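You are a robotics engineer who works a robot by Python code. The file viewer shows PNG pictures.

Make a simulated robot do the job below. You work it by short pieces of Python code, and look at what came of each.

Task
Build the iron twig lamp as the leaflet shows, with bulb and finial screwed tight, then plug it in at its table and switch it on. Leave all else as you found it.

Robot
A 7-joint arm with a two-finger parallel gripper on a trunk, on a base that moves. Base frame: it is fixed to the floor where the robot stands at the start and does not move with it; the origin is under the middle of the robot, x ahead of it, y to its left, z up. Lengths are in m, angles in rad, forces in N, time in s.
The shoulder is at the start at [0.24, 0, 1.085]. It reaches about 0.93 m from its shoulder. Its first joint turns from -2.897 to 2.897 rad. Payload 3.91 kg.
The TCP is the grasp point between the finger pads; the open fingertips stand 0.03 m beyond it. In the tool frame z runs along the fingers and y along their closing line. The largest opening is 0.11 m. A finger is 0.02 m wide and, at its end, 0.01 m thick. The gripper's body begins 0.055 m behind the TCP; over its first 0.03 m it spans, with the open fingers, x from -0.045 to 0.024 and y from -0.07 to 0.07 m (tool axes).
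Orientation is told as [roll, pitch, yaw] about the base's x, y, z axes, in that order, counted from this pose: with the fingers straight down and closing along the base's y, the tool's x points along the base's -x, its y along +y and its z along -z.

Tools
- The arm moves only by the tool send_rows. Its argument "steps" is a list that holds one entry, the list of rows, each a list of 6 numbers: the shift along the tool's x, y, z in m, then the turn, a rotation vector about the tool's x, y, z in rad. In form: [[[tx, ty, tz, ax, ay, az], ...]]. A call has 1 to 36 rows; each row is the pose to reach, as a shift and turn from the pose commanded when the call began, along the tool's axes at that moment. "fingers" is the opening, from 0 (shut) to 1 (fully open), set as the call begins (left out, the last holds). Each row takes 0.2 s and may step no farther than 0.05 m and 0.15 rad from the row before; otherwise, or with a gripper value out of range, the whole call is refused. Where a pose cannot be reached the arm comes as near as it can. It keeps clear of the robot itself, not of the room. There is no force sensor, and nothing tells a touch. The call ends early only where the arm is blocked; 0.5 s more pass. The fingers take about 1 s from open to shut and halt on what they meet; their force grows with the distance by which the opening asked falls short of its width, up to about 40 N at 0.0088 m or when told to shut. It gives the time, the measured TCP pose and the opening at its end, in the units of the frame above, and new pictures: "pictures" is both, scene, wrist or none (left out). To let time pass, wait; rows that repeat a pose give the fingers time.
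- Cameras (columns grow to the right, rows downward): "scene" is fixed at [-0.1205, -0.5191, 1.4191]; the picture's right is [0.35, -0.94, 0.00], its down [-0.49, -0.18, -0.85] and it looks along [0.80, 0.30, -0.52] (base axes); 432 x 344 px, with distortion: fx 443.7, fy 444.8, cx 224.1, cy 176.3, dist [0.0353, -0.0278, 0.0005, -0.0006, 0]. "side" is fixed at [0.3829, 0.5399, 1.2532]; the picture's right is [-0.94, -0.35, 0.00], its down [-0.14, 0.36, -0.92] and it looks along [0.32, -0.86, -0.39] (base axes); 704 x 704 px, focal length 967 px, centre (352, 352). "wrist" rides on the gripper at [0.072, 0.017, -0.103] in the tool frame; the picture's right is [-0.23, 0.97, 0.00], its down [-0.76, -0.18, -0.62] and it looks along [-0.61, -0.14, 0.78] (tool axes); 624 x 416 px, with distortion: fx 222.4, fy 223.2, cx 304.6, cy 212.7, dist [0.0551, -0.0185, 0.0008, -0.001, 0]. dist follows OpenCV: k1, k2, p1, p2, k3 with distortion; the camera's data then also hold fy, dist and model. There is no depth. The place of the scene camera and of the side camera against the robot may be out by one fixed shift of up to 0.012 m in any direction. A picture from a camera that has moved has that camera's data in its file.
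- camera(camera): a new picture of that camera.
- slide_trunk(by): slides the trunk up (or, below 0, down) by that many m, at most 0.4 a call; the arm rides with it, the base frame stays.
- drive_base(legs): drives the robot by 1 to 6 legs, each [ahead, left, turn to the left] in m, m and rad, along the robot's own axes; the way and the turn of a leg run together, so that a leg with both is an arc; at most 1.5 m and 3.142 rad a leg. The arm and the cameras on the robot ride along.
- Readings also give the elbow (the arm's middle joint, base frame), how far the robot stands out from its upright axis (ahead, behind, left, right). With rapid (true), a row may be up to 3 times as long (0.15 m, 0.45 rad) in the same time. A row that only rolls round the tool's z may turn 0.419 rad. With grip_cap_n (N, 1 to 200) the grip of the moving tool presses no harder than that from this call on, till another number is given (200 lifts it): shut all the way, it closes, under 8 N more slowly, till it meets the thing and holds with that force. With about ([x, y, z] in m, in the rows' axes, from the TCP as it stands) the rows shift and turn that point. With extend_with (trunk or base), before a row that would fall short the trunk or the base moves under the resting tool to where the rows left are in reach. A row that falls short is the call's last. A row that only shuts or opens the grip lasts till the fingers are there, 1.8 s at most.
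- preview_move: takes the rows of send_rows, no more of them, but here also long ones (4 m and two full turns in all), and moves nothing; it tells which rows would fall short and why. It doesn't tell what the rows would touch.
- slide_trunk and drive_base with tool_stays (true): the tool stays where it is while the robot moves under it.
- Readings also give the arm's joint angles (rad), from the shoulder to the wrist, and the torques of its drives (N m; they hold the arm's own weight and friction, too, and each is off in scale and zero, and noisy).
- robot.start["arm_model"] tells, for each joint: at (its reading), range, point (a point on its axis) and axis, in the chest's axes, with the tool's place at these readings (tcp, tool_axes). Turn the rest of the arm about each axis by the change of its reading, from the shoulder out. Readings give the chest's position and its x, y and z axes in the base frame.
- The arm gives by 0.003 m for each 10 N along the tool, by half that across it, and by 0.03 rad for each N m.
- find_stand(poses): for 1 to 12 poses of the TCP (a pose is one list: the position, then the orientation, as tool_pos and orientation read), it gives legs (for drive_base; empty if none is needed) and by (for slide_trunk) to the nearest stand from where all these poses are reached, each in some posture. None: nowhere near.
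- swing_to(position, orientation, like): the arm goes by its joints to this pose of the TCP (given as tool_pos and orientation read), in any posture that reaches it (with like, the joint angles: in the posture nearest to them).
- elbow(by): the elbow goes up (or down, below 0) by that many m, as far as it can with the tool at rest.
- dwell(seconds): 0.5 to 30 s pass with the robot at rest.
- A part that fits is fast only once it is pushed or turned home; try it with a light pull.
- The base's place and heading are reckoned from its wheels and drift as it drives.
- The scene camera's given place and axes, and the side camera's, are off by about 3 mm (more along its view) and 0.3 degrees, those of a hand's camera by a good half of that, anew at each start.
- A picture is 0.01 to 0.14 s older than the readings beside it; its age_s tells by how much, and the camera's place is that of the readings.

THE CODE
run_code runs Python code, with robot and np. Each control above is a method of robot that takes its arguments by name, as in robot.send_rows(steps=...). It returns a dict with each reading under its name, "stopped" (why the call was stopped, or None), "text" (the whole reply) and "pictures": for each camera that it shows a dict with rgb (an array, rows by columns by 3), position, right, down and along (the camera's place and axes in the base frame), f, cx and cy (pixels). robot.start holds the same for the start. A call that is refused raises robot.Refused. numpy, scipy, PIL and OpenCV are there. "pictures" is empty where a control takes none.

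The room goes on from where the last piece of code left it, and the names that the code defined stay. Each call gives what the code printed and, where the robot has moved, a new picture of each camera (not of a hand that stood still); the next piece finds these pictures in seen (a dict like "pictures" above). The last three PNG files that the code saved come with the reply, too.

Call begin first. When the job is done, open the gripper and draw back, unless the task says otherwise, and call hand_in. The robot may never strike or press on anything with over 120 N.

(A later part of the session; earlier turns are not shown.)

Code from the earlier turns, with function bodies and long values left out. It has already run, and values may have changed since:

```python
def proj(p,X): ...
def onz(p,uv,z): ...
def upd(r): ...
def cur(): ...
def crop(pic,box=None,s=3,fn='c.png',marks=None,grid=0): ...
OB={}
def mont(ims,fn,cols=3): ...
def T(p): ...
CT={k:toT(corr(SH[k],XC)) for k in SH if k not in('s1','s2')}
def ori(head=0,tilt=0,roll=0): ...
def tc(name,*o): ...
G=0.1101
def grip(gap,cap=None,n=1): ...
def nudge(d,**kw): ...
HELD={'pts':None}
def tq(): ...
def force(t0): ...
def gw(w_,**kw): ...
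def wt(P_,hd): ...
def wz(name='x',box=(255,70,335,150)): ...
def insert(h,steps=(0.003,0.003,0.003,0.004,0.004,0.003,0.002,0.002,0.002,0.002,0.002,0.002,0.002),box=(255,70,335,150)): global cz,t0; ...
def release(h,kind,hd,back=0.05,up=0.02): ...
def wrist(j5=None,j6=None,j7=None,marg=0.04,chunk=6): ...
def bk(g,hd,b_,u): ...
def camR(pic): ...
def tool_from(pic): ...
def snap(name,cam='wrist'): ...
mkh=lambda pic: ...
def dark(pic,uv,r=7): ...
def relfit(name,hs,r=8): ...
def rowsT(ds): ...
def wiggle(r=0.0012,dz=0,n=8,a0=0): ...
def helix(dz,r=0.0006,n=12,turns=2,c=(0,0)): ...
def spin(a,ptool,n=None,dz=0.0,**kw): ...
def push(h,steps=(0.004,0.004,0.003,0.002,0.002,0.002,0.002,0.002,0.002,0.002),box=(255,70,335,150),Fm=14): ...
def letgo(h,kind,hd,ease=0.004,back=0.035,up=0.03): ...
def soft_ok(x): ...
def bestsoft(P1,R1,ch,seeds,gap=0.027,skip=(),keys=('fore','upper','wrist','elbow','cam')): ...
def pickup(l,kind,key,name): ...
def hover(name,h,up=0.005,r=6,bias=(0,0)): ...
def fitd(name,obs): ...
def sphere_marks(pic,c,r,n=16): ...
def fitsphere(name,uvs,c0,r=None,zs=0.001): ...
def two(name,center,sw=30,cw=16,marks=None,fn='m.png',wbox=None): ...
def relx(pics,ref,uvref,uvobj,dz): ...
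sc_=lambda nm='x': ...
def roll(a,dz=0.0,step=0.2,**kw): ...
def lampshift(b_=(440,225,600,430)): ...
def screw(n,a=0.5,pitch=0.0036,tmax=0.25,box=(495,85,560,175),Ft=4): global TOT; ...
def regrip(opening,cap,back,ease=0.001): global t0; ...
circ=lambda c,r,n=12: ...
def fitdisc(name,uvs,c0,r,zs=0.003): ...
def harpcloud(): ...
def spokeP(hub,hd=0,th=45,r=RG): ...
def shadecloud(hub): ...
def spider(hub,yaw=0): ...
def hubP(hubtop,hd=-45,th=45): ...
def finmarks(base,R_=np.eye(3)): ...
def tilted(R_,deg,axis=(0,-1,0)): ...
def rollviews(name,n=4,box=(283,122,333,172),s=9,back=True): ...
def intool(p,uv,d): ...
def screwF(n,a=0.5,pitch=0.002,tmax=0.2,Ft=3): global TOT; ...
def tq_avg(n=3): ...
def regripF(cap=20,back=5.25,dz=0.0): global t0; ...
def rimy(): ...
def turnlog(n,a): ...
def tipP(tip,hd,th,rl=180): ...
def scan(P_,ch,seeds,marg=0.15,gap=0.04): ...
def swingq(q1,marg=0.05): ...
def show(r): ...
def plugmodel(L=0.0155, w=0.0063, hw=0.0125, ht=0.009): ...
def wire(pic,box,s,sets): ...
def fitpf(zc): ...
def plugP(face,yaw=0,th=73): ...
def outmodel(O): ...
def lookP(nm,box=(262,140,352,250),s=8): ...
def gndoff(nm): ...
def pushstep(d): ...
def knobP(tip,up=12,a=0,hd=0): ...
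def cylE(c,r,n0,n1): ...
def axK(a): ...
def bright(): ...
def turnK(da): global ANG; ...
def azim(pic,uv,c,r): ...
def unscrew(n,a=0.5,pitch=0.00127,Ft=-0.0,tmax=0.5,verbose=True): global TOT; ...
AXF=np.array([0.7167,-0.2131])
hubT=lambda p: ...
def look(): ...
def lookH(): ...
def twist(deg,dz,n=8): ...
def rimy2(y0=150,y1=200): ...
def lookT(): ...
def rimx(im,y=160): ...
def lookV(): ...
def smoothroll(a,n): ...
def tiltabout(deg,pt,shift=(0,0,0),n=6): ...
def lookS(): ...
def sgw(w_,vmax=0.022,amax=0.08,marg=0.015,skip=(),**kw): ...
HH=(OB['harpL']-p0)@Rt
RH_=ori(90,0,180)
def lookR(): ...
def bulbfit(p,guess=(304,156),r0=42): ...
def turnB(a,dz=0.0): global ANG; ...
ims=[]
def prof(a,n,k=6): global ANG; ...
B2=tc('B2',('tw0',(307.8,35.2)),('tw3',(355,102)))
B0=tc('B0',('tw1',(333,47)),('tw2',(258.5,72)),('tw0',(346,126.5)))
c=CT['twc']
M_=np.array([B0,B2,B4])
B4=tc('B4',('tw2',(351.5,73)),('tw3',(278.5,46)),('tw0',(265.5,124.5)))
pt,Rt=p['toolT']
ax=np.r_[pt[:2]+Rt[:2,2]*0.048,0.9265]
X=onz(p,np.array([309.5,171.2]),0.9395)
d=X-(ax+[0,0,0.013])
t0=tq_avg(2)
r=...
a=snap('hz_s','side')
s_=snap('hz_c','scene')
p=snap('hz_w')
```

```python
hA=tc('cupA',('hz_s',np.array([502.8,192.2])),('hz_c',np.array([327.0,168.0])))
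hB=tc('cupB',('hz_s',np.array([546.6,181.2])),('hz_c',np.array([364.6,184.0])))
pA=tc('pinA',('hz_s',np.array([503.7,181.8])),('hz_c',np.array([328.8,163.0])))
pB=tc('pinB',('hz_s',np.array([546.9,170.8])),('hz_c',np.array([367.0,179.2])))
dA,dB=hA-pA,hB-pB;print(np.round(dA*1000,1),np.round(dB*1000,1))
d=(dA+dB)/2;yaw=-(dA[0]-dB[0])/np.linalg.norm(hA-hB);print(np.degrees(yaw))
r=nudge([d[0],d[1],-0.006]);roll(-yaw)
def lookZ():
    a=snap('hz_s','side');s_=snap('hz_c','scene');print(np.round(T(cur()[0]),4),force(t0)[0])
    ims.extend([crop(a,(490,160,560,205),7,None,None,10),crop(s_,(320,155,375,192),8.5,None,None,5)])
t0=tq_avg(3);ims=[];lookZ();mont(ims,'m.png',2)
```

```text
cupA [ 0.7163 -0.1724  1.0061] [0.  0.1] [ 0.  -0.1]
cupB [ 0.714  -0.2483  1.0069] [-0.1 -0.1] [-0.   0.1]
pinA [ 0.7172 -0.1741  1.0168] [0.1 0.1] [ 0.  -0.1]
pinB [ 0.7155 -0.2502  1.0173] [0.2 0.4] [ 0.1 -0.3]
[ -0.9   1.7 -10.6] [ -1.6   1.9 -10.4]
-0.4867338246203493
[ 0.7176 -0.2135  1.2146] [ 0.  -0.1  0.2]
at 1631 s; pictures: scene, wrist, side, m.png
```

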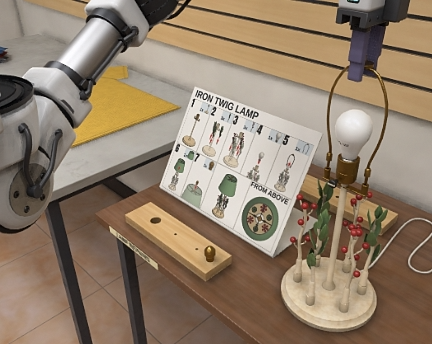

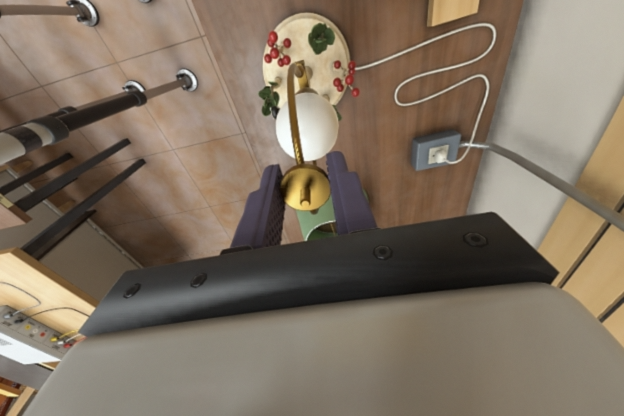

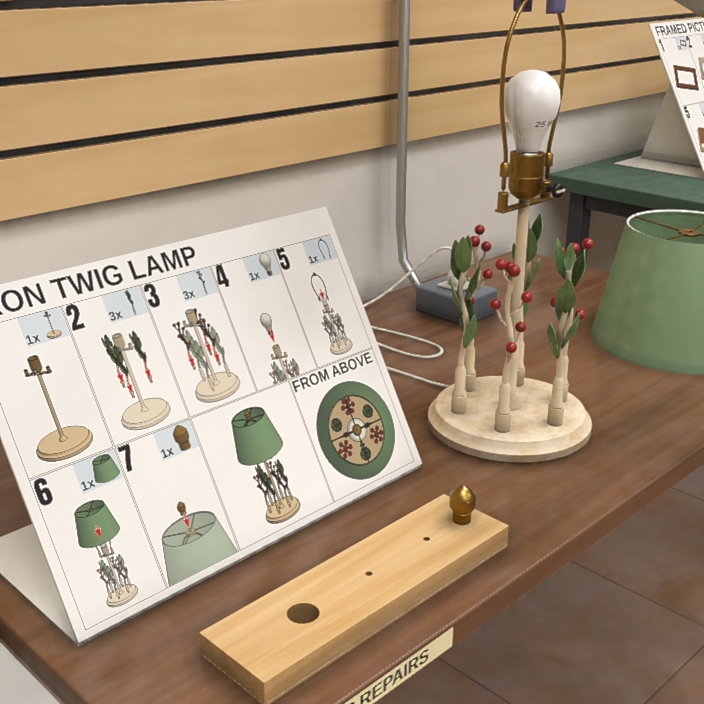

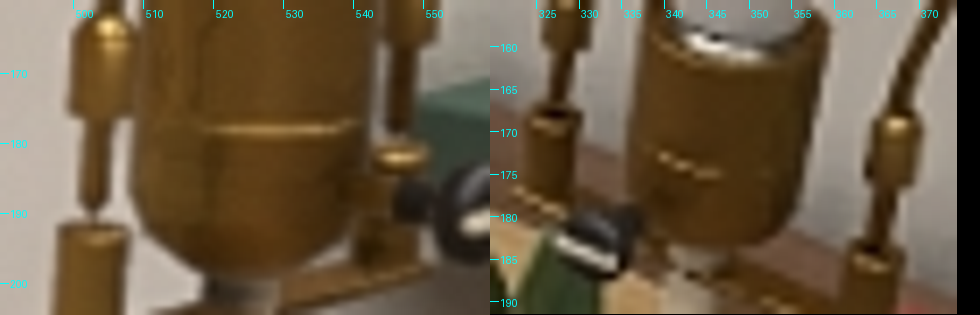

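```python
ims=[];cz=0.0
def stepz(d):
    global cz
    r=nudge([0,0,d]);cz+=d;return force(t0)[0]
for i in range(16):
    F=stepz(-0.0015 if i<9 else -0.0008)
    if F[2]>2.5: break
print('seat',round(cz,4),F,np.round(T(cur()[0]),4));cz=-F[2]/3000
def pushpull(level,up=0.0022):
    log=[]
    for i in range(25):
        F=stepz(-0.0007);log.append(float(F[2]))
        if F[2]>level: break
    print('push',log,'cz',round(cz,4),F,np.round(T(cur()[0]),4));ims.append(crop(snap('x','side'),(492,172,556,205),5,None))
    stepz(-cz-0.0005);log=[]
    while cz<up-1e-5:
        F=stepz(0.00055);log.append(float(F[2]))
        if F[2]<-4.5: break
    print('   pull',log,'cz',round(cz,4),F,np.round(T(cur()[0]),4));ims.append(crop(snap('x','side'),(492,172,556,205),5,None))
    stepz(-cz);return min(log)
for lev in(6,9,12,16):
    if pushpull(lev)<-3.2: break
mont(ims,'m.png',4)
```

```text
seat -0.0191 [ 4.3 -0.2  3.9] [ 0.7157 -0.2123  1.1978]
push [6.0, 5.1, 7.9] cz -0.0034 [ 3.9 -1.7  7.9] [ 0.7158 -0.2122  1.1978]
   pull [1.7, 1.4, -1.9, -4.1, -2.7] cz 0.0023 [ 3.6 -0.2 -2.7] [ 0.7158 -0.2122  1.1978]
at 1642 s; pictures: scene, wrist, side, m.png
```

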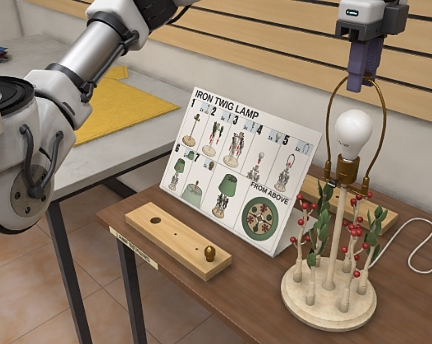

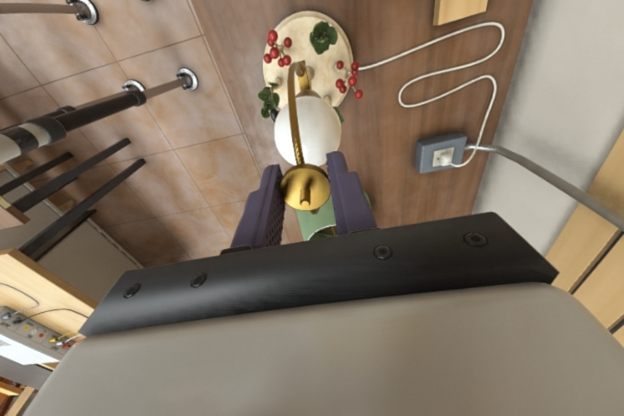

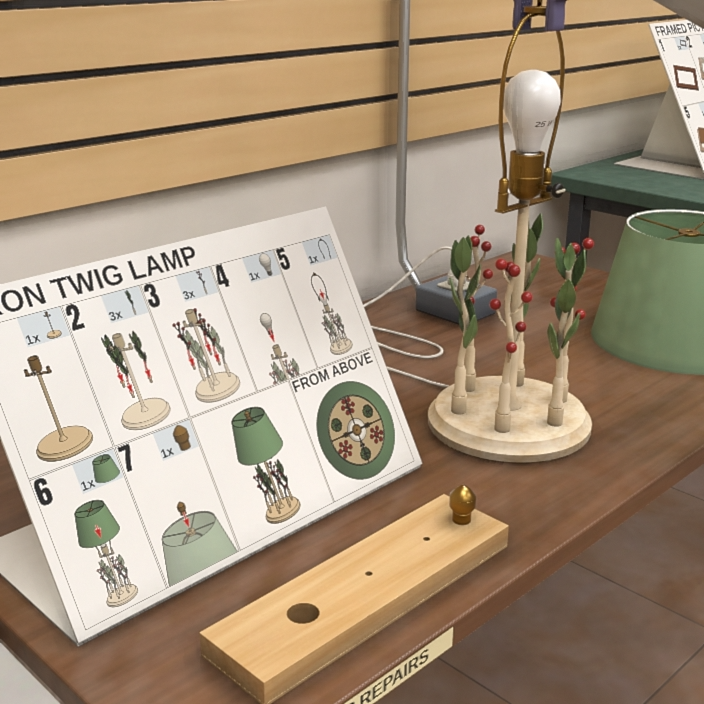

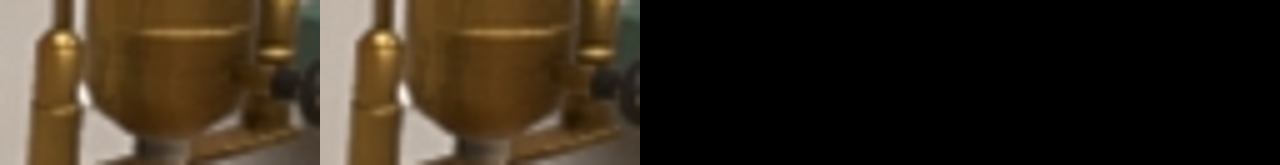

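```python
nudge([0.0013,0,0]);print(force(t0)[0]);ims=[];log=[]
for i in range(16):
    F=stepz(0.0005);z=T(cur()[0])[2];log.append((round(cz*1000,1),float(F[2]),round(float(z),4)))
    if F[2]<-9 or z>1.1998: break
print(log,F);a=snap('x','side');print(lampshift());crop(a,(492,172,556,205),10,'m.png');
```

```text
[2.4 0.2 1.1]
[(np.float64(0.5), 0.8, 1.1991), (np.float64(1.0), -1.7, 1.1991), (np.float64(1.5), -1.4, 1.1991), (np.float64(2.0), -3.7, 1.1991), (np.float64(2.5), -3.4, 1.1991), (np.float64(3.0), -6.8, 1.1991), (np.float64(3.5), -6.5, 1.1991), (np.float64(4.0), -10.5, 1.1991)] [  0.4   2.5 -10.5]
[-0.1, -0.3, -0.3, 6.0]
at 1645 s; pictures: scene, wrist, side, m.png
```

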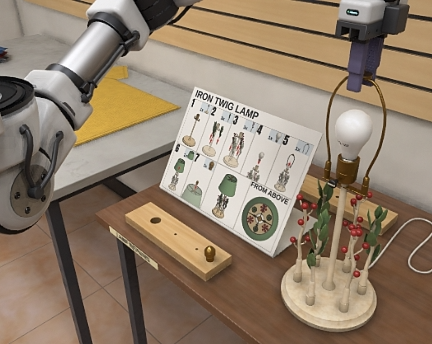

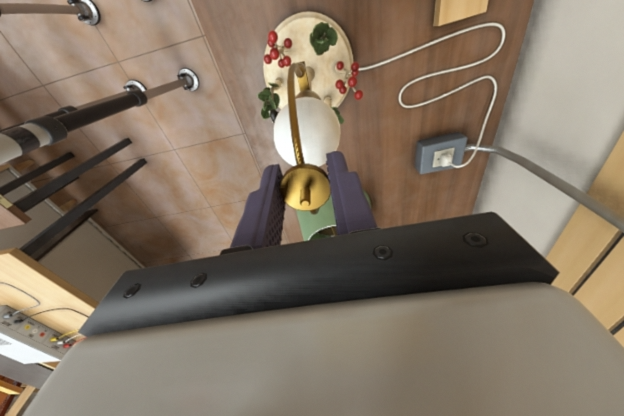

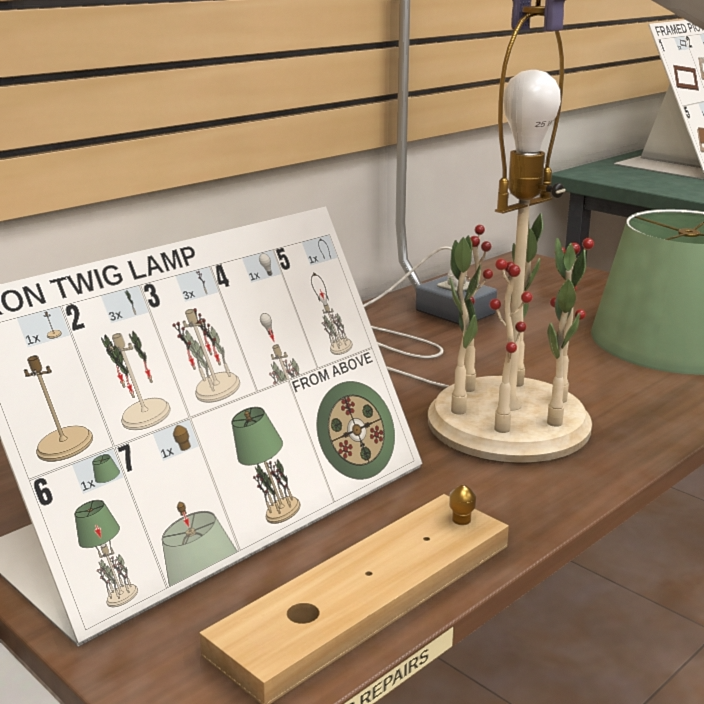

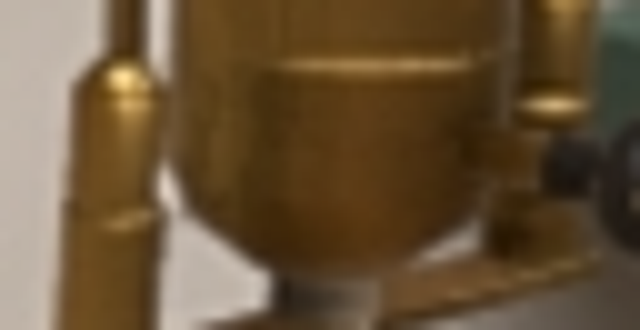

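```python
stepz(-cz+0.0006);nudge([0.0002,0.0005,0]);print('neutral',force(t0))
def pulltest(lim=7):
    global cz
    cz=0;log=[];z0=T(cur()[0])[2]
    for i in range(8):
        F=stepz(0.0006);log.append(float(F[2]))
        if F[2]<-lim: break
    ims.append(crop(snap('x','side'),(492,172,556,205),5,None));print('pull',log,F,round(T(cur()[0])[2]-z0,4));stepz(-cz);return min(log)<-lim
ims=[]
r=grip(0.04,n=3);upd(robot.dwell(seconds=2));t0=tq_avg(3)
r=grip(0,cap=5,n=2);r=grip(0,cap=25,n=2);print('regrip',r['finger_gap'],force(t0))
if pulltest():
    for a in(0.006,0.006,0.006,0.006):
        roll(a);t7=tq()[6]-t0[6];print('t7',round(t7,2))
        if t7>0.4:break
        
    n_=0
    while tq()[6]-t0[6]>0.08 and n_<6: roll(-0.006);n_+=1
    print(force(t0));pulltest()
mont(ims,'m.png',4)
```

```text
neutral (array([ 1.8, -1. , -2. ]), array([-0.07, -0.05,  0.08]))
regrip 0.0292 (array([ 0.1, -0.1, -0.4]), array([-0.  ,  0.02,  0.03]))
pull [-0.2, -1.5, -1.3, -1.4, -1.3, -0.7, -1.1, -1.1] [ 0.1  0.2 -1.1] 0.0049
at 1659 s; pictures: scene, wrist, side, m.png
```

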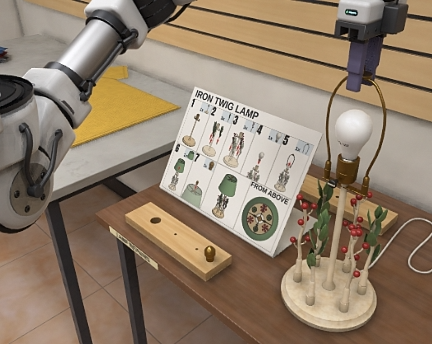

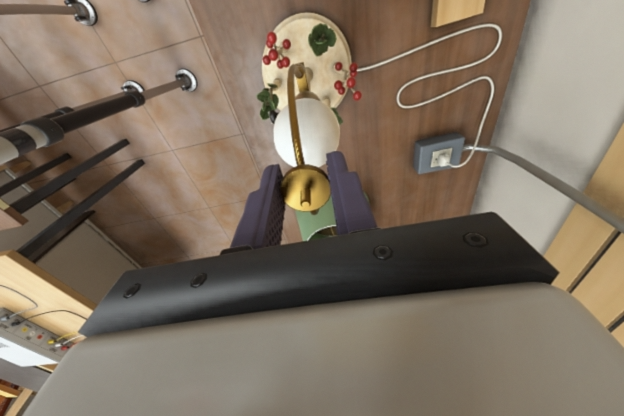

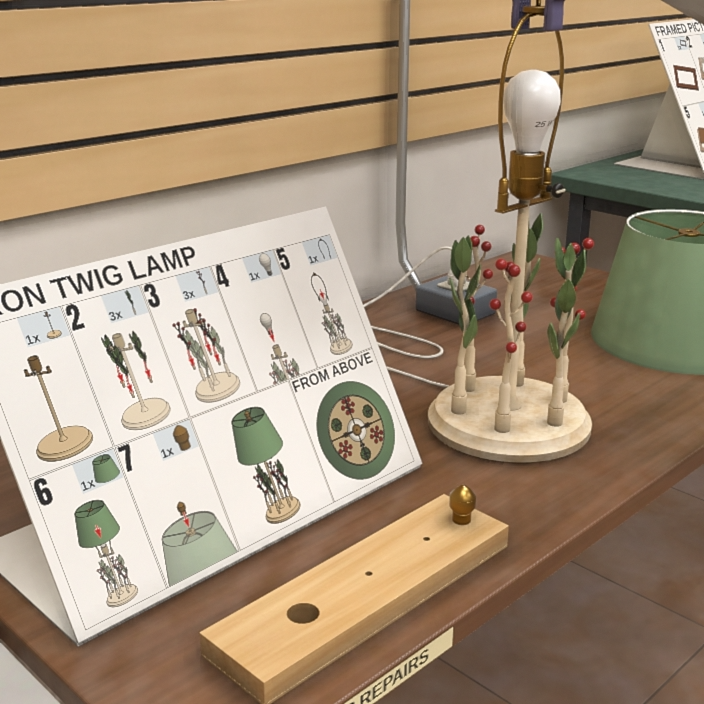

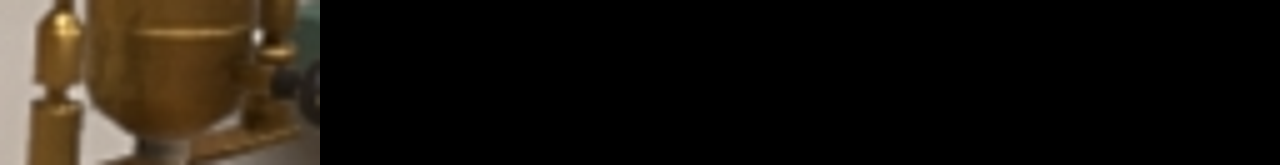

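```python
ims=[]
for lev in(5,10,16,25):
    cz=0;log=[]
    for i in range(25):
        F=stepz(-0.0008);log.append(float(F[2]))
        if F[2]>lev or np.hypot(*F[:2])>6: break
    print('push',log,F,np.round(T(cur()[0]),4));ims.append(crop(snap('x','side'),(492,172,556,205),5,None))
    stepz(F[2]/3000);print('  neutral',force(t0)[0])
    if pulltest(5): print('HOLDS');break
mont(ims,'m.png',4)
```

```text
push [2.8, 2.9, 5.9] [ 0.7 -0.4  5.9] [ 0.7169 -0.2113  1.1988]
  neutral [ 0.1 -0.  -0.1]
pull [0.8, -1.1, -0.8, -0.6, -1.8, -1.2, -0.8, -0.4] [-0.1 -0.1 -0.4] 0.0041
push [4.7, 7.9, 6.6, 9.2, 10.5] [ 0.1  0.3 10.5] [ 0.7159 -0.2129  1.198 ]
  neutral [0.1 2.1 4.6]
pull [2.4, 3.3, 0.4, -0.5, -1.4, -1.1, -0.2, -1.5] [-0.1  0.1 -1.5] 0.0044
push [4.8, 7.3, 6.5, 9.2, 11.2, 14.1, 15.2, 16.9] [ 0.1  1.4 16.9] [ 0.7152 -0.212   1.1988]
  neutral [-0.6  1.3  6. ]
pull [2.1, 0.6, 0.1, 0.3, -1.6, -0.9, -1.6, -0.8] [-0.1  0.1 -0.8] 0.0028
push [6.7, 9.4, 10.7, 10.7, 13.8, 16.0, 18.0, 19.5, 18.8, 21.4, 22.1, 22.5, 22.5, 22.5, 25.8] [ 1.1  0.6 25.8] [ 0.7164 -0.2122  1.1967]
  neutral [0.6 0.6 6.5]
pull [6.5, 3.7, 1.3, 3.0, -0.7, 0.7, -1.4, -0.0] [ 0.3 -0.5 -0. ] 0.0003
at 1690 s; pictures: scene, wrist, side, m.png
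```

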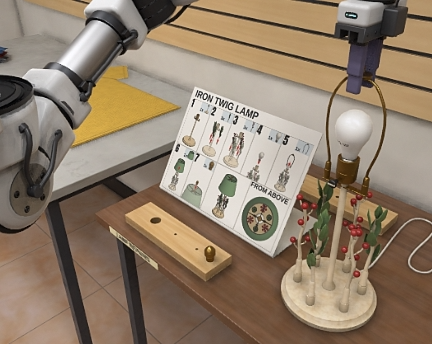

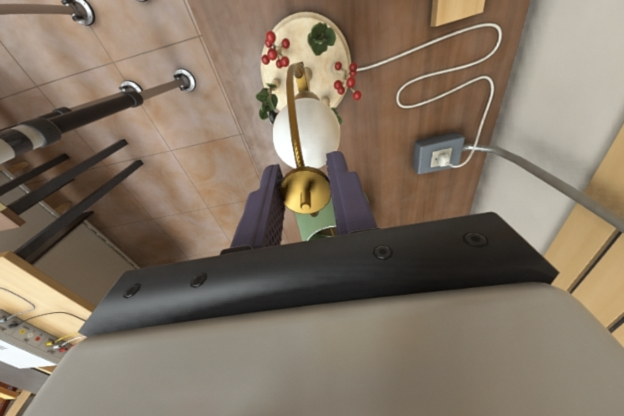

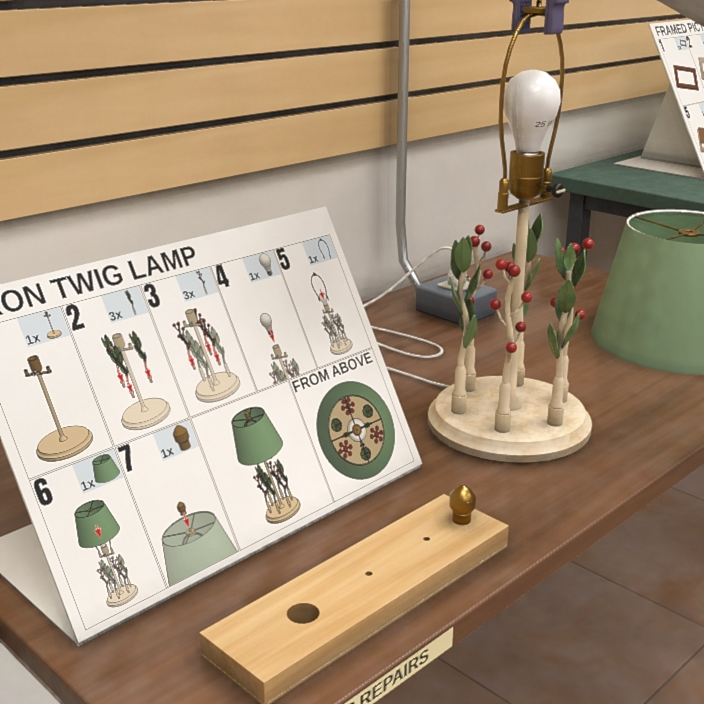

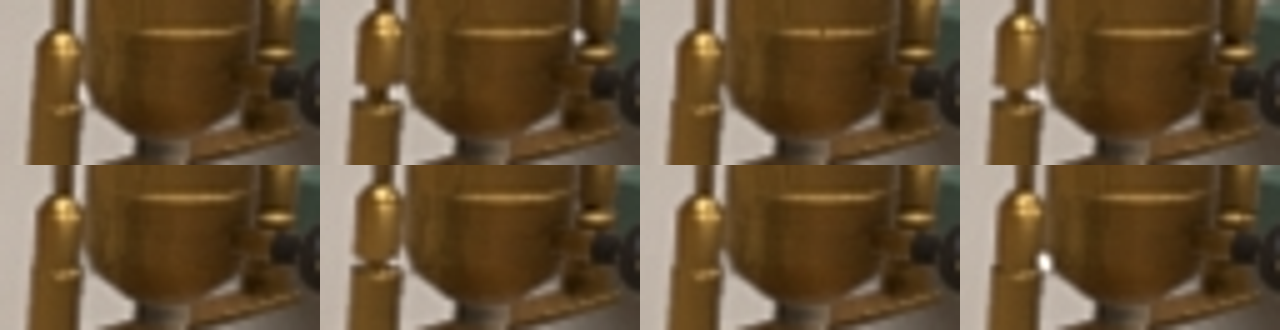

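```python
ims=[];cz=0
stepz(0.005);print('first',force(t0)[0],np.round(T(cur()[0]),4))
r=nudge([0,0,0.022],step=0.004);print(np.round(T(cur()[0]),4),force(t0)[0])
r=nudge([0,0,-0.008],step=0.004);lookZ();mont(ims,'m.png',2)
```

```text
first [ 0.7 -0.  -0.3] [ 0.7173 -0.2121  1.1971]
[ 0.7174 -0.2115  1.2201] [ 0.1 -0.6  0.1]
[ 0.7176 -0.2123  1.2115] [ 0.  -0.3  0.1]
at 1693 s; pictures: scene, wrist, side, m.png
```

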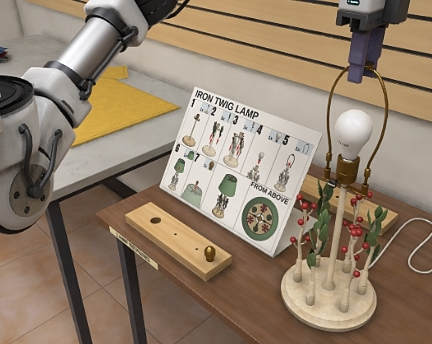

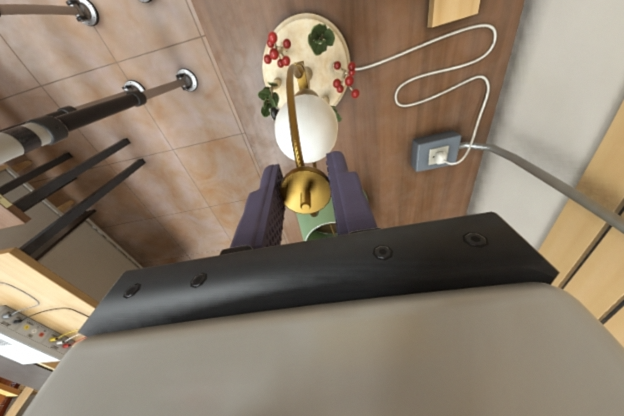

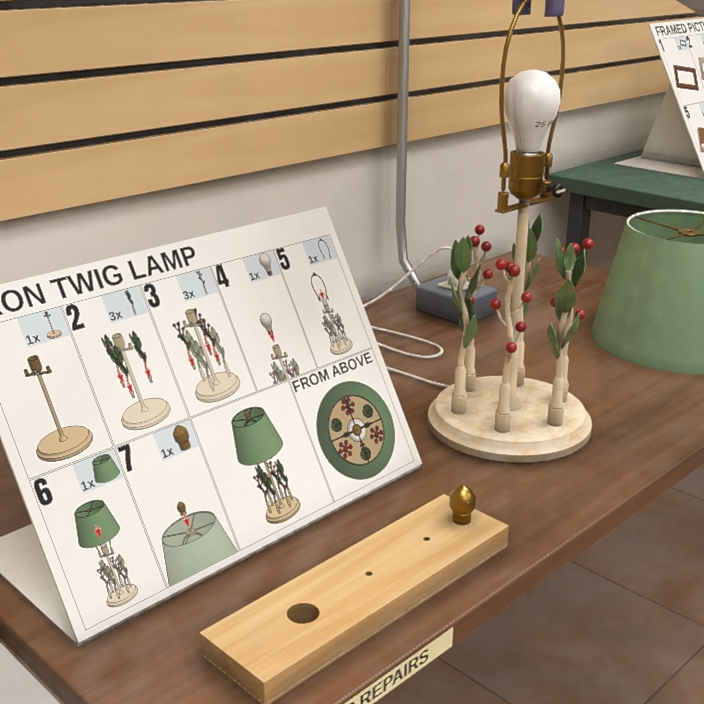

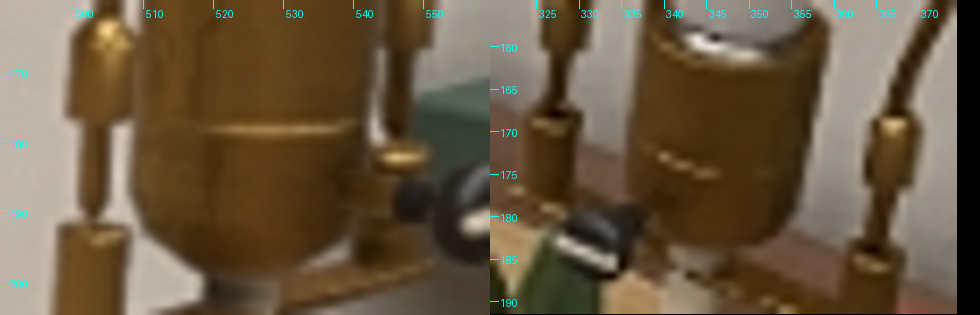

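```python
ims=[];cz=0
for i in range(24):
    F=stepz(-0.0015 if i<9 else -0.0007);print(round(cz*1000,1),F,force(t0)[1],np.round(T(cur()[0]),4))
    if F[2]>7 or np.hypot(*F[:2])>6: break
while force(t0)[0][2]>1.5: stepz(0.0006)
print('neutral',force(t0));print(pulltest(4.5));mont(ims,'m.png',4)
```

```text
-1.5 [-0.3 -0.1  0.3] [ 0.07  0.05 -0.01] [ 0.7171 -0.2115  1.21  ]
-3.0 [-0.3  0.2  0.3] [-0.05  0.02 -0.  ] [ 0.7185 -0.2128  1.209 ]
-4.5 [-0.7 -0.2  0.3] [ 0.09  0.02 -0.01] [ 0.7177 -0.2137  1.207 ]
-6.0 [ 0.2 -0.6  0.4] [0.13 0.09 0.01] [ 0.7182 -0.2124  1.2056]
-7.5 [-0.6 -0.  -0.1] [-0.05 -0.14  0.01] [ 0.7175 -0.212   1.2045]
-9.0 [-0.3  0.   0.2] [0.01 0.01 0.02] [ 0.7179 -0.2117  1.2041]
-10.5 [ 0.3 -0.3 -0.2] [0.08 0.04 0.01] [ 0.7166 -0.2127  1.2002]
-12.0 [-0.4  0.4  0.9] [-0.1  -0.    0.04] [ 0.7171 -0.2135  1.1999]
-13.5 [ 0.3 -0.5  0.2] [ 0.11  0.08 -0.01] [ 0.7172 -0.2126  1.1983]
-14.2 [ 0.3 -0.   1.1] [0.06 0.15 0.02] [ 0.7172 -0.2124  1.1982]
-14.9 [-0.   0.3  0.7] [-0.02  0.08  0.01] [ 0.7173 -0.2125  1.1978]
-15.6 [-0.9  0.5  0.1] [0.19 0.13 0.01] [ 0.7177 -0.2125  1.196 ]
-16.3 [-0.1  0.5 -1. ] [ 0.06  0.1  -0.01] [ 0.7177 -0.2122  1.196 ]
-17.0 [0.3 0.4 3.1] [-0.05  0.03  0.02] [ 0.7176 -0.2123  1.196 ]
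-17.7 [0.4 0.3 2.4] [-0.01 -0.03  0.02] [ 0.7176 -0.2123  1.196 ]
-18.4 [1.  0.2 5.1] [-0.06  0.05  0.02] [ 0.7175 -0.2122  1.196 ]
-19.1 [1.5 0.2 7.6] [-0.07  0.04  0.01] [ 0.7175 -0.2122  1.196 ]
neutral (array([ 0.7, -0.2, -0. ]), array([0.04, 0.04, 0.02]))
pull [0.8, -3.1, -5.8] [-0.5  0.1 -5.8] 0.0
True
at 1704 s; pictures: scene, wrist, side, m.png
```

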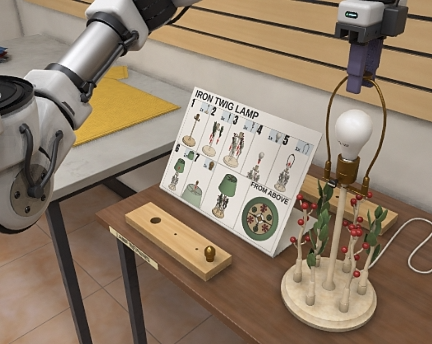

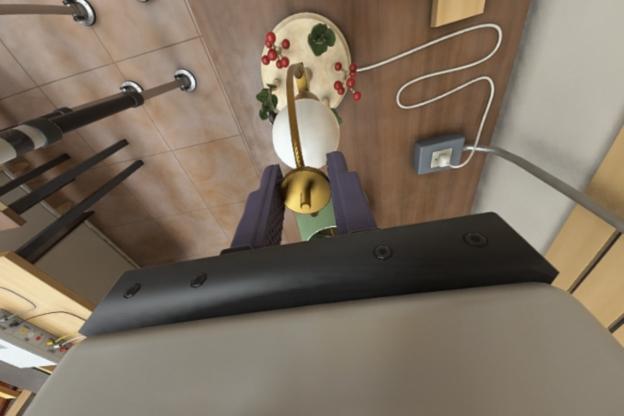

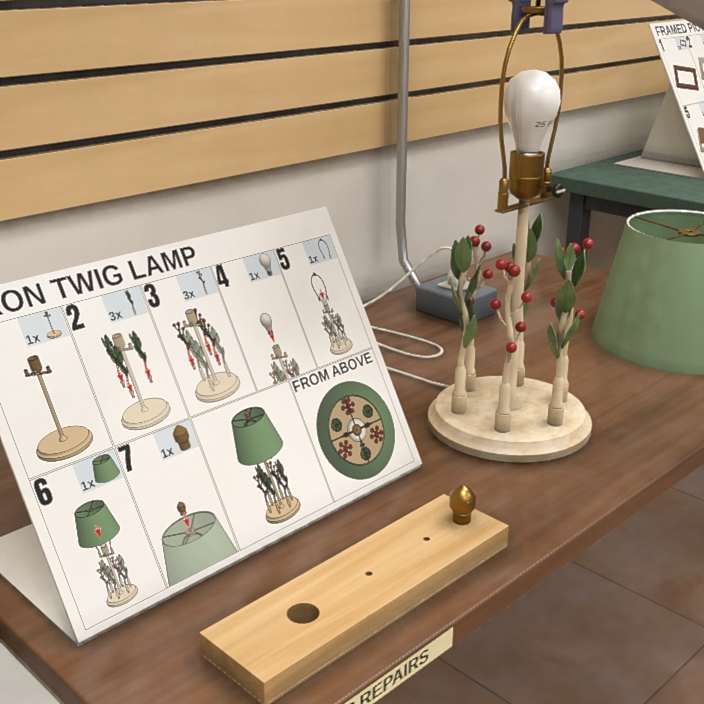

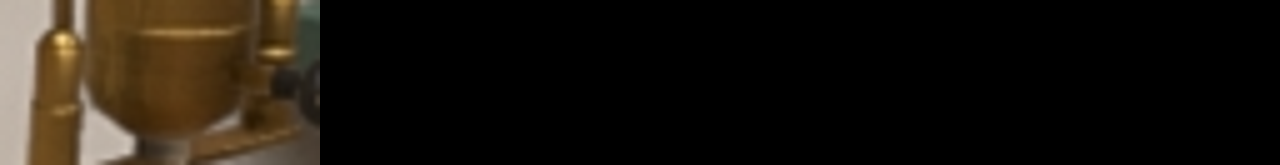

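```python
ims=[]
r=grip(0.04,n=3);upd(robot.dwell(seconds=2));t0=tq_avg(3)
r=grip(0,cap=5,n=2);r=grip(0,cap=25,n=2);print('regrip',r['finger_gap'],force(t0))
print(pulltest(4.5));mont(ims,'m.png',4)
```

```text
regrip 0.0287 (array([-0.3,  0.2,  0.4]), array([-0.  , -0.06, -0.  ]))
pull [-1.4, -1.5, -0.4, -1.2, -0.8, -1.1, -1.7, -0.6] [ 0.6 -0.4 -0.6] 0.0058
False
at 1717 s; pictures: scene, wrist, side, m.png
```

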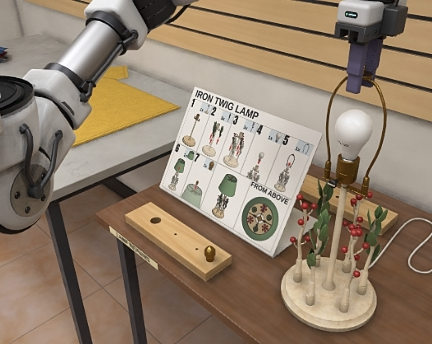

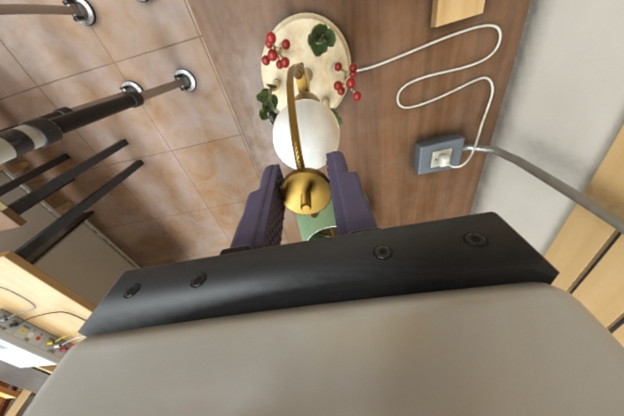

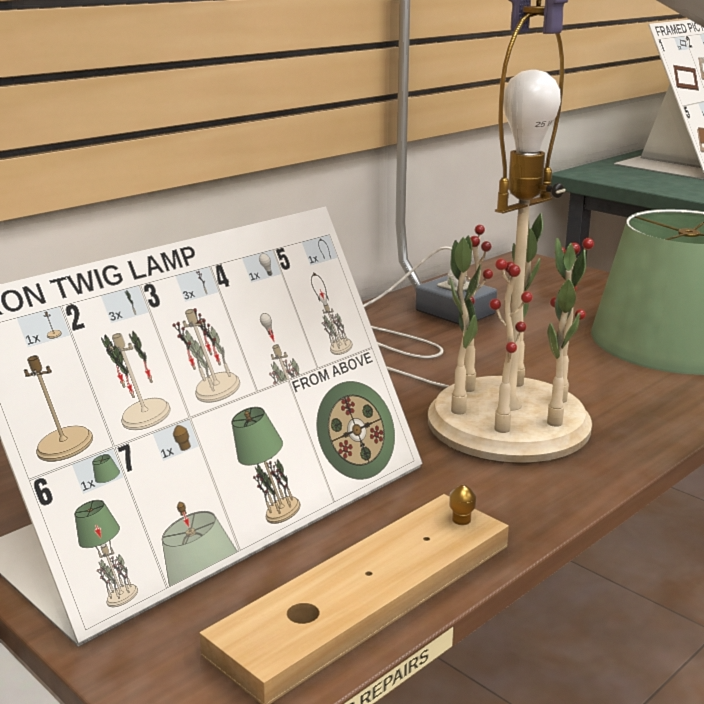

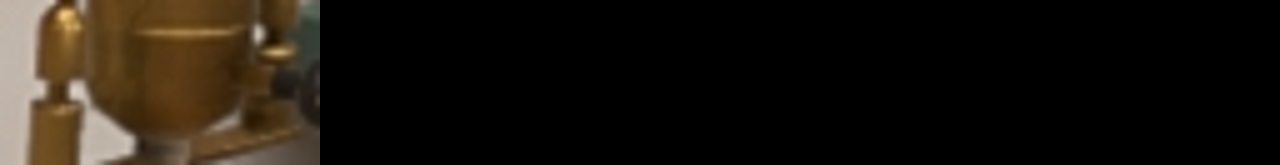

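```python
print(force(t0)[0],np.round(T(cur()[0]),4))
while force(t0)[0][2]<1.0: stepz(-0.0005)
r=grip(0.036,n=3);upd(robot.dwell(seconds=2))
def discx():
    g=snap('x','side')['rgb'].astype(float)
    # the two harp wires high up in the side picture
    out=[]
    for y,x0,x1 in((45,495,520),(45,548,575)):
        row=g[y-1:y+2,x0:x1].mean(0);v=row[:,2];w=np.clip(np.median(v)-v-15,0,None);out.append(round(x0+float((w*np.arange(len(w))).sum()/max(w.sum(),1e-6)),2))
    return out
def poke(d,n=12,step=0.0006,Fl=2.6):
    t=tq_avg(2);x0=discx();tot=0;d=np.array(d,float);log=[]
    for i in range(n):
        nudge(d*step);tot+=step;F=force(t)[0]@d;x=discx();log.append((round(tot*1000,1),round(float(F),1),round(x[0]-x0[0],1),round(x[1]-x0[1],1)))
        if F<-Fl or abs(x[0]-x0[0])>2.0: break
    print(log,lampshift()[:3]);nudge(-d*tot,step=0.002);upd(robot.dwell(seconds=1));print('back',np.round(np.array(discx())-x0,1))
poke([1,0,0])
```

```text
[0.8 1.  1.1] [ 0.7184 -0.2106  1.1958]
[(0.6, -0.7, 0.0, -0.0), (1.2, -0.4, 0.0, -0.0), (1.8, -0.4, 0.0, -0.0), (2.4, 0.0, 0.1, 0.0), (3.0, -0.5, 0.0, -0.0), (3.6, -2.2, 0.0, 0.0), (4.2, -1.6, -0.0, -0.0), (4.8, -0.5, -1.0, -1.1), (5.4, 0.6, -0.9, -1.1), (6.0, 0.3, -1.0, -1.1), (6.6, 0.0, -1.4, -1.7), (7.2, 0.6, -2.1, -2.0)] [-0.1, -0.3, -0.3]
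back [ 0. -0.]
at 1728 s; pictures: scene, wrist, side
```

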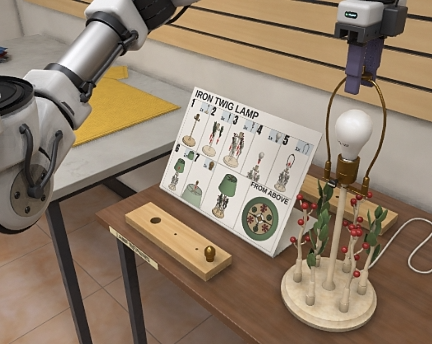

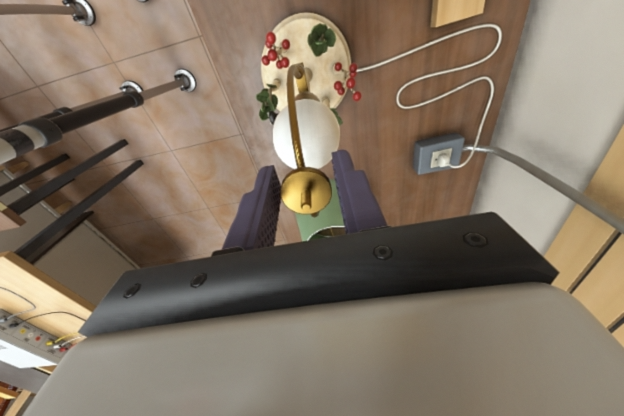

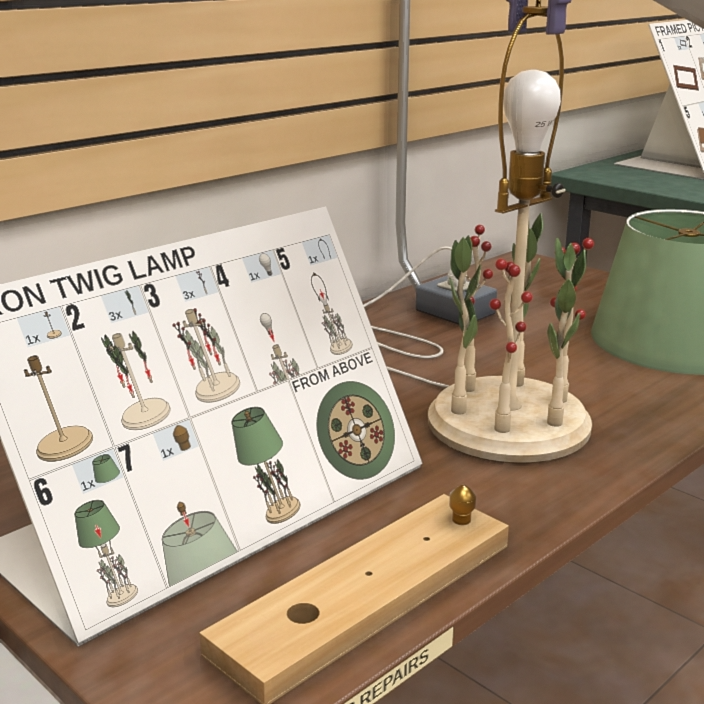

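```python
def reseat(Fs=7):
    global t0,cz
    t0=tq_avg(2);r=grip(0,cap=5,n=2);r=grip(0,cap=25,n=2);print('grip',r['finger_gap'],force(t0)[0])
    r=nudge([0,0,0.003],step=0.001);F=force(t0)[0]
    if F[2]<-4: print('is fast',F);nudge([0,0,-0.003]);return False
    r=nudge([0,0,0.021],step=0.004);r=nudge([0,0,-0.007],step=0.004);lookZ();cz=0;log=[]
    for i in range(24):
        F=stepz(-0.0015 if i<10 else -0.0007);log.append(float(F[2]))
        if F[2]>Fs or np.hypot(*F[:2])>6 or (i<9 and F[2]>3.5): break
    print(log,F,np.round(T(cur()[0]),4))
    while force(t0)[0][2]>1.5: stepz(0.0006)
    return pulltest(4.5)
ims=[];ok=reseat();print(ok)
if ok:
    r=grip(0.036,n=3);upd(robot.dwell(seconds=2));poke([1,0,0],Fl=3.2)
mont(ims,'m.png',3)
```

```text
grip 0.0288 [ 0.3 -0.   0. ]
is fast [-0.3  0.2 -5.5]
False
Traceback (most recent call last):
  File "code391", line 16, in <module>
    mont(ims,'m.png',3)
    ~~~~^^^^^^^^^^^^^^^
  File "code18", line 15, in mont
    w=max(i.width for i in ims);h=max(i.height for i in ims);rows=(len(ims)+cols-1)//cols
ValueError: max() iterable argument is empty
at 1733 s; pictures: scene, wrist, side
```

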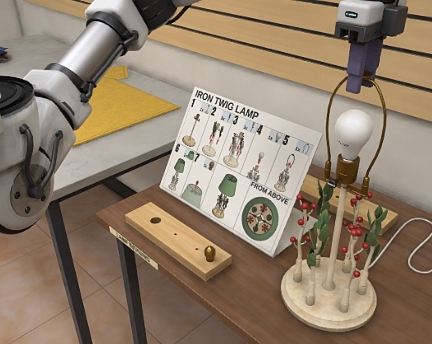

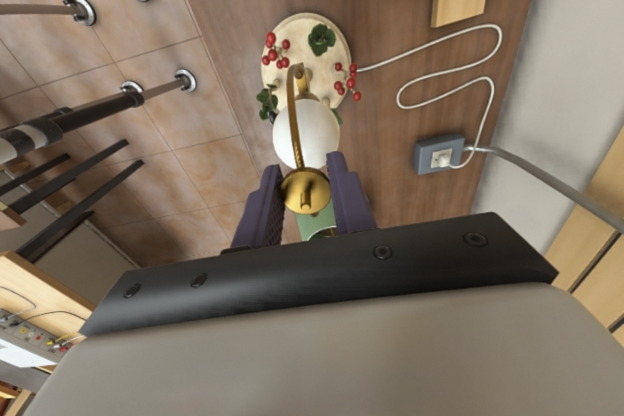

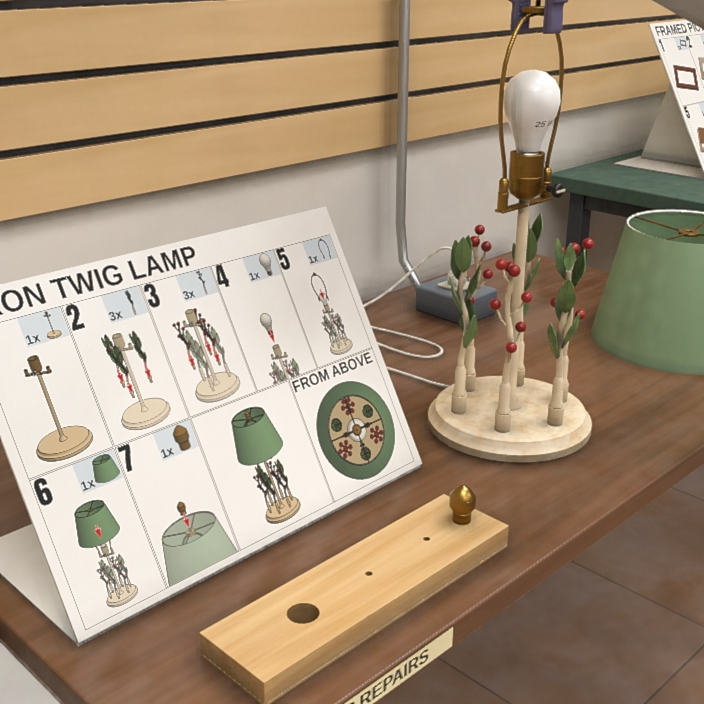

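```python
ims=[]
print('now',force(t0)[0]);print(pulltest(4.5))
for k in range(3):
    while force(t0)[0][2]<0.3: stepz(-0.0005)
    r=grip(0.036,n=3);upd(robot.dwell(seconds=2));t0=tq_avg(2);x0=discx()
    r=grip(0,cap=5,n=2);F1=force(t0)[0];x1=discx();r=grip(0,cap=25,n=2);print('regrip',r['finger_gap'],F1,force(t0)[0],np.round(np.array(x1)-x0,2),np.round(np.array(discx())-x0,2))
    print(pulltest(4.5))
mont(ims,'m.png',4)
```

```text
now [-0.1  0.9  1.5]
pull [-0.6, -0.2, -3.1, -2.8, -5.9] [-0.5 -0.4 -5.9] 0.0
True
regrip 0.0293 [-0.4  0.  -0.1] [-0.3  0.2  0.1] [ 0.   -0.01] [ 0.01 -0.02]
pull [-0.4, -0.6, -0.8, -1.6, -1.2, -1.2, -0.8, -0.9] [ 0.5 -0.8 -0.9] 0.0075
False
regrip 0.0291 [-0.1 -0.1  0.1] [ 1.2 -0.5  0.5] [-0.08 -0.01] [-0.22 -0.01]
pull [0.5, -3.5, -2.1, -6.0] [-1.1  0.1 -6. ] 0.0
True
regrip 0.0293 [0.2 0.1 0.1] [0.1 0.  0.3] [-0.01  0.02] [0.01 0.01]
pull [-5.6] [-0.9  0.4 -5.6] 0.0
True
at 1766 s; pictures: scene, wrist, side, m.png
```

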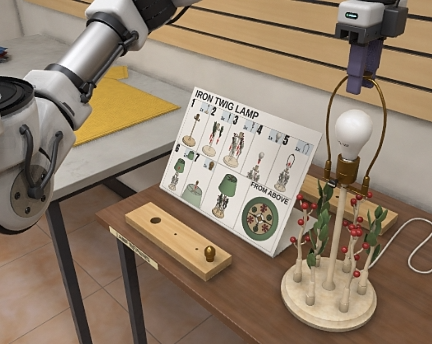

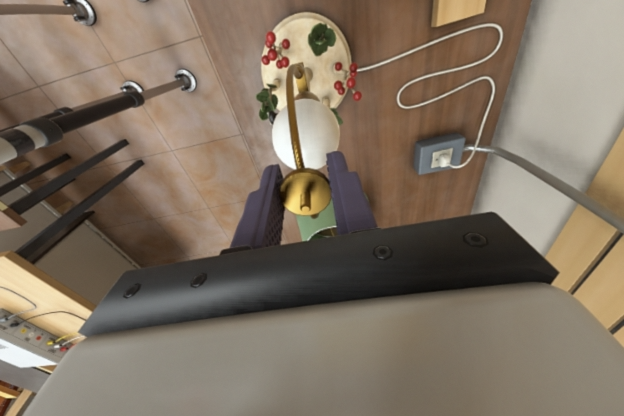

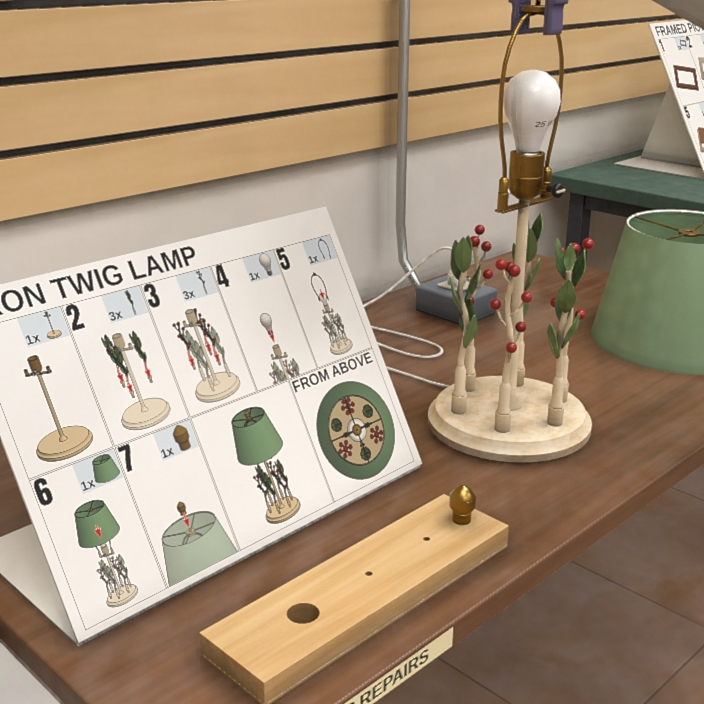

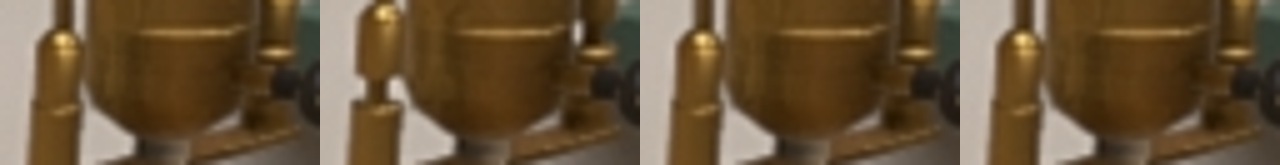

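```python
print(force(t0)[0])
r=grip(0.036,n=3);upd(robot.dwell(seconds=2))
nudge([0.002,0,0]);poke([1,0,0],n=9,Fl=3.6);nudge([-0.004,0,0]);poke([-1,0,0],n=9,Fl=3.6);nudge([0.002,0,0])
```

```text
[ 0.1 -0.  -0.3]
[(0.6, -0.2, 0.0, -0.0), (1.2, -0.5, -0.0, -0.0), (1.8, 0.1, 0.0, 0.0), (2.4, 0.6, -1.0, -0.9), (3.0, -0.3, -0.1, -0.5), (3.6, -0.8, -1.1, -0.9), (4.2, -0.1, -1.3, -1.4), (4.8, -0.8, -1.4, -1.7), (5.4, -0.4, -2.1, -2.0)] [-0.1, -0.3, -0.3]
back [ 0.  -0.4]
[(0.6, -1.0, 0.0, 0.0), (1.2, 0.1, 0.0, 0.0), (1.8, 0.2, 1.0, 0.8), (2.4, 0.2, 1.0, 0.6), (3.0, -0.5, 1.0, 1.1), (3.6, -0.4, 2.0, 1.4), (4.2, -0.4, 2.2, 1.9)] [-0.1, -0.3, -0.3]
back [0.1 0. ]
at 1783 s; pictures: scene, wrist, side
```

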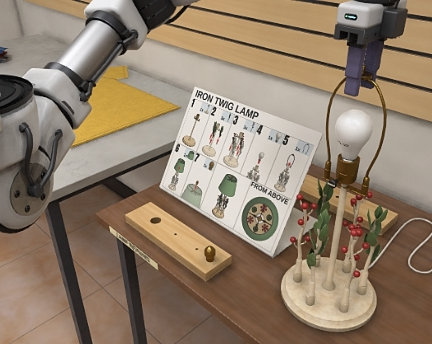

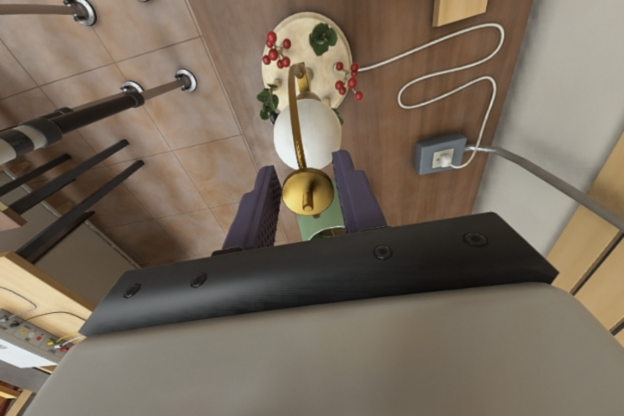

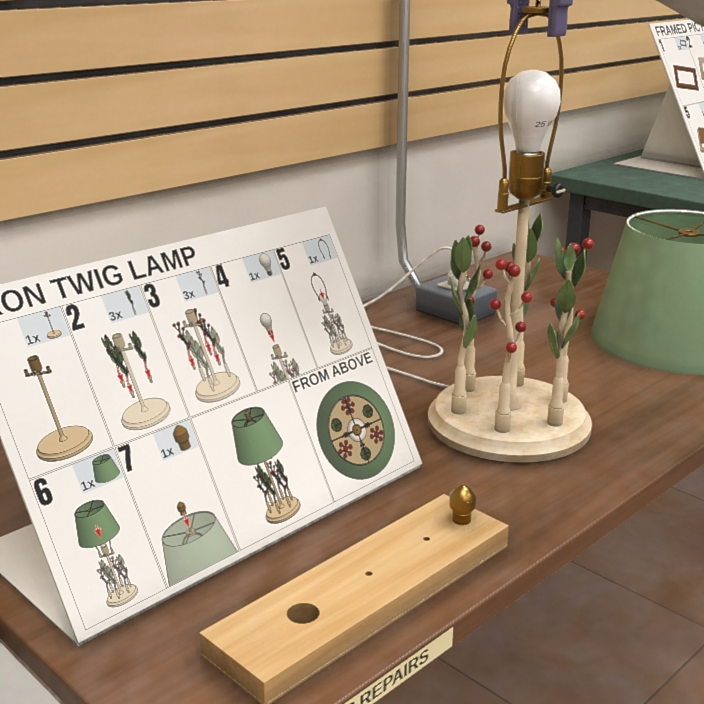

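```python
import linecache
print(list(OB.keys()))
print(cur())
```

```text
['table', 'wall', 'pipe', 'leaflet', 'lamp', 'rack1', 'rack2', 'box', 'table2', 'L3', 'table3', 'T5', 'T1', 'T0', 'T4', 'T2', 'bulbL', 'leaflet3', 'plugIn', 'finialR', 'shadeT']
(array([ 0.5485, -0.494 ,  1.1933]), array([[ 0.4342,  0.9008, -0.0054],
       [ 0.9008, -0.4342,  0.0026],
       [ 0.    , -0.006 , -1.    ]]))
at 1783 s; pictures: none, as the robot has not moved
```

```python
ks=['t1','t2','t3','t4','u1','u2','v0','v1','v2','v3','v4','v5','v6','v7','v8','w0']
mont([crop(CT[k],(0,0,624,416),0.78,None) for k in ks],'m.png',4)
```

```text
at 1783 s; pictures: m.png
```

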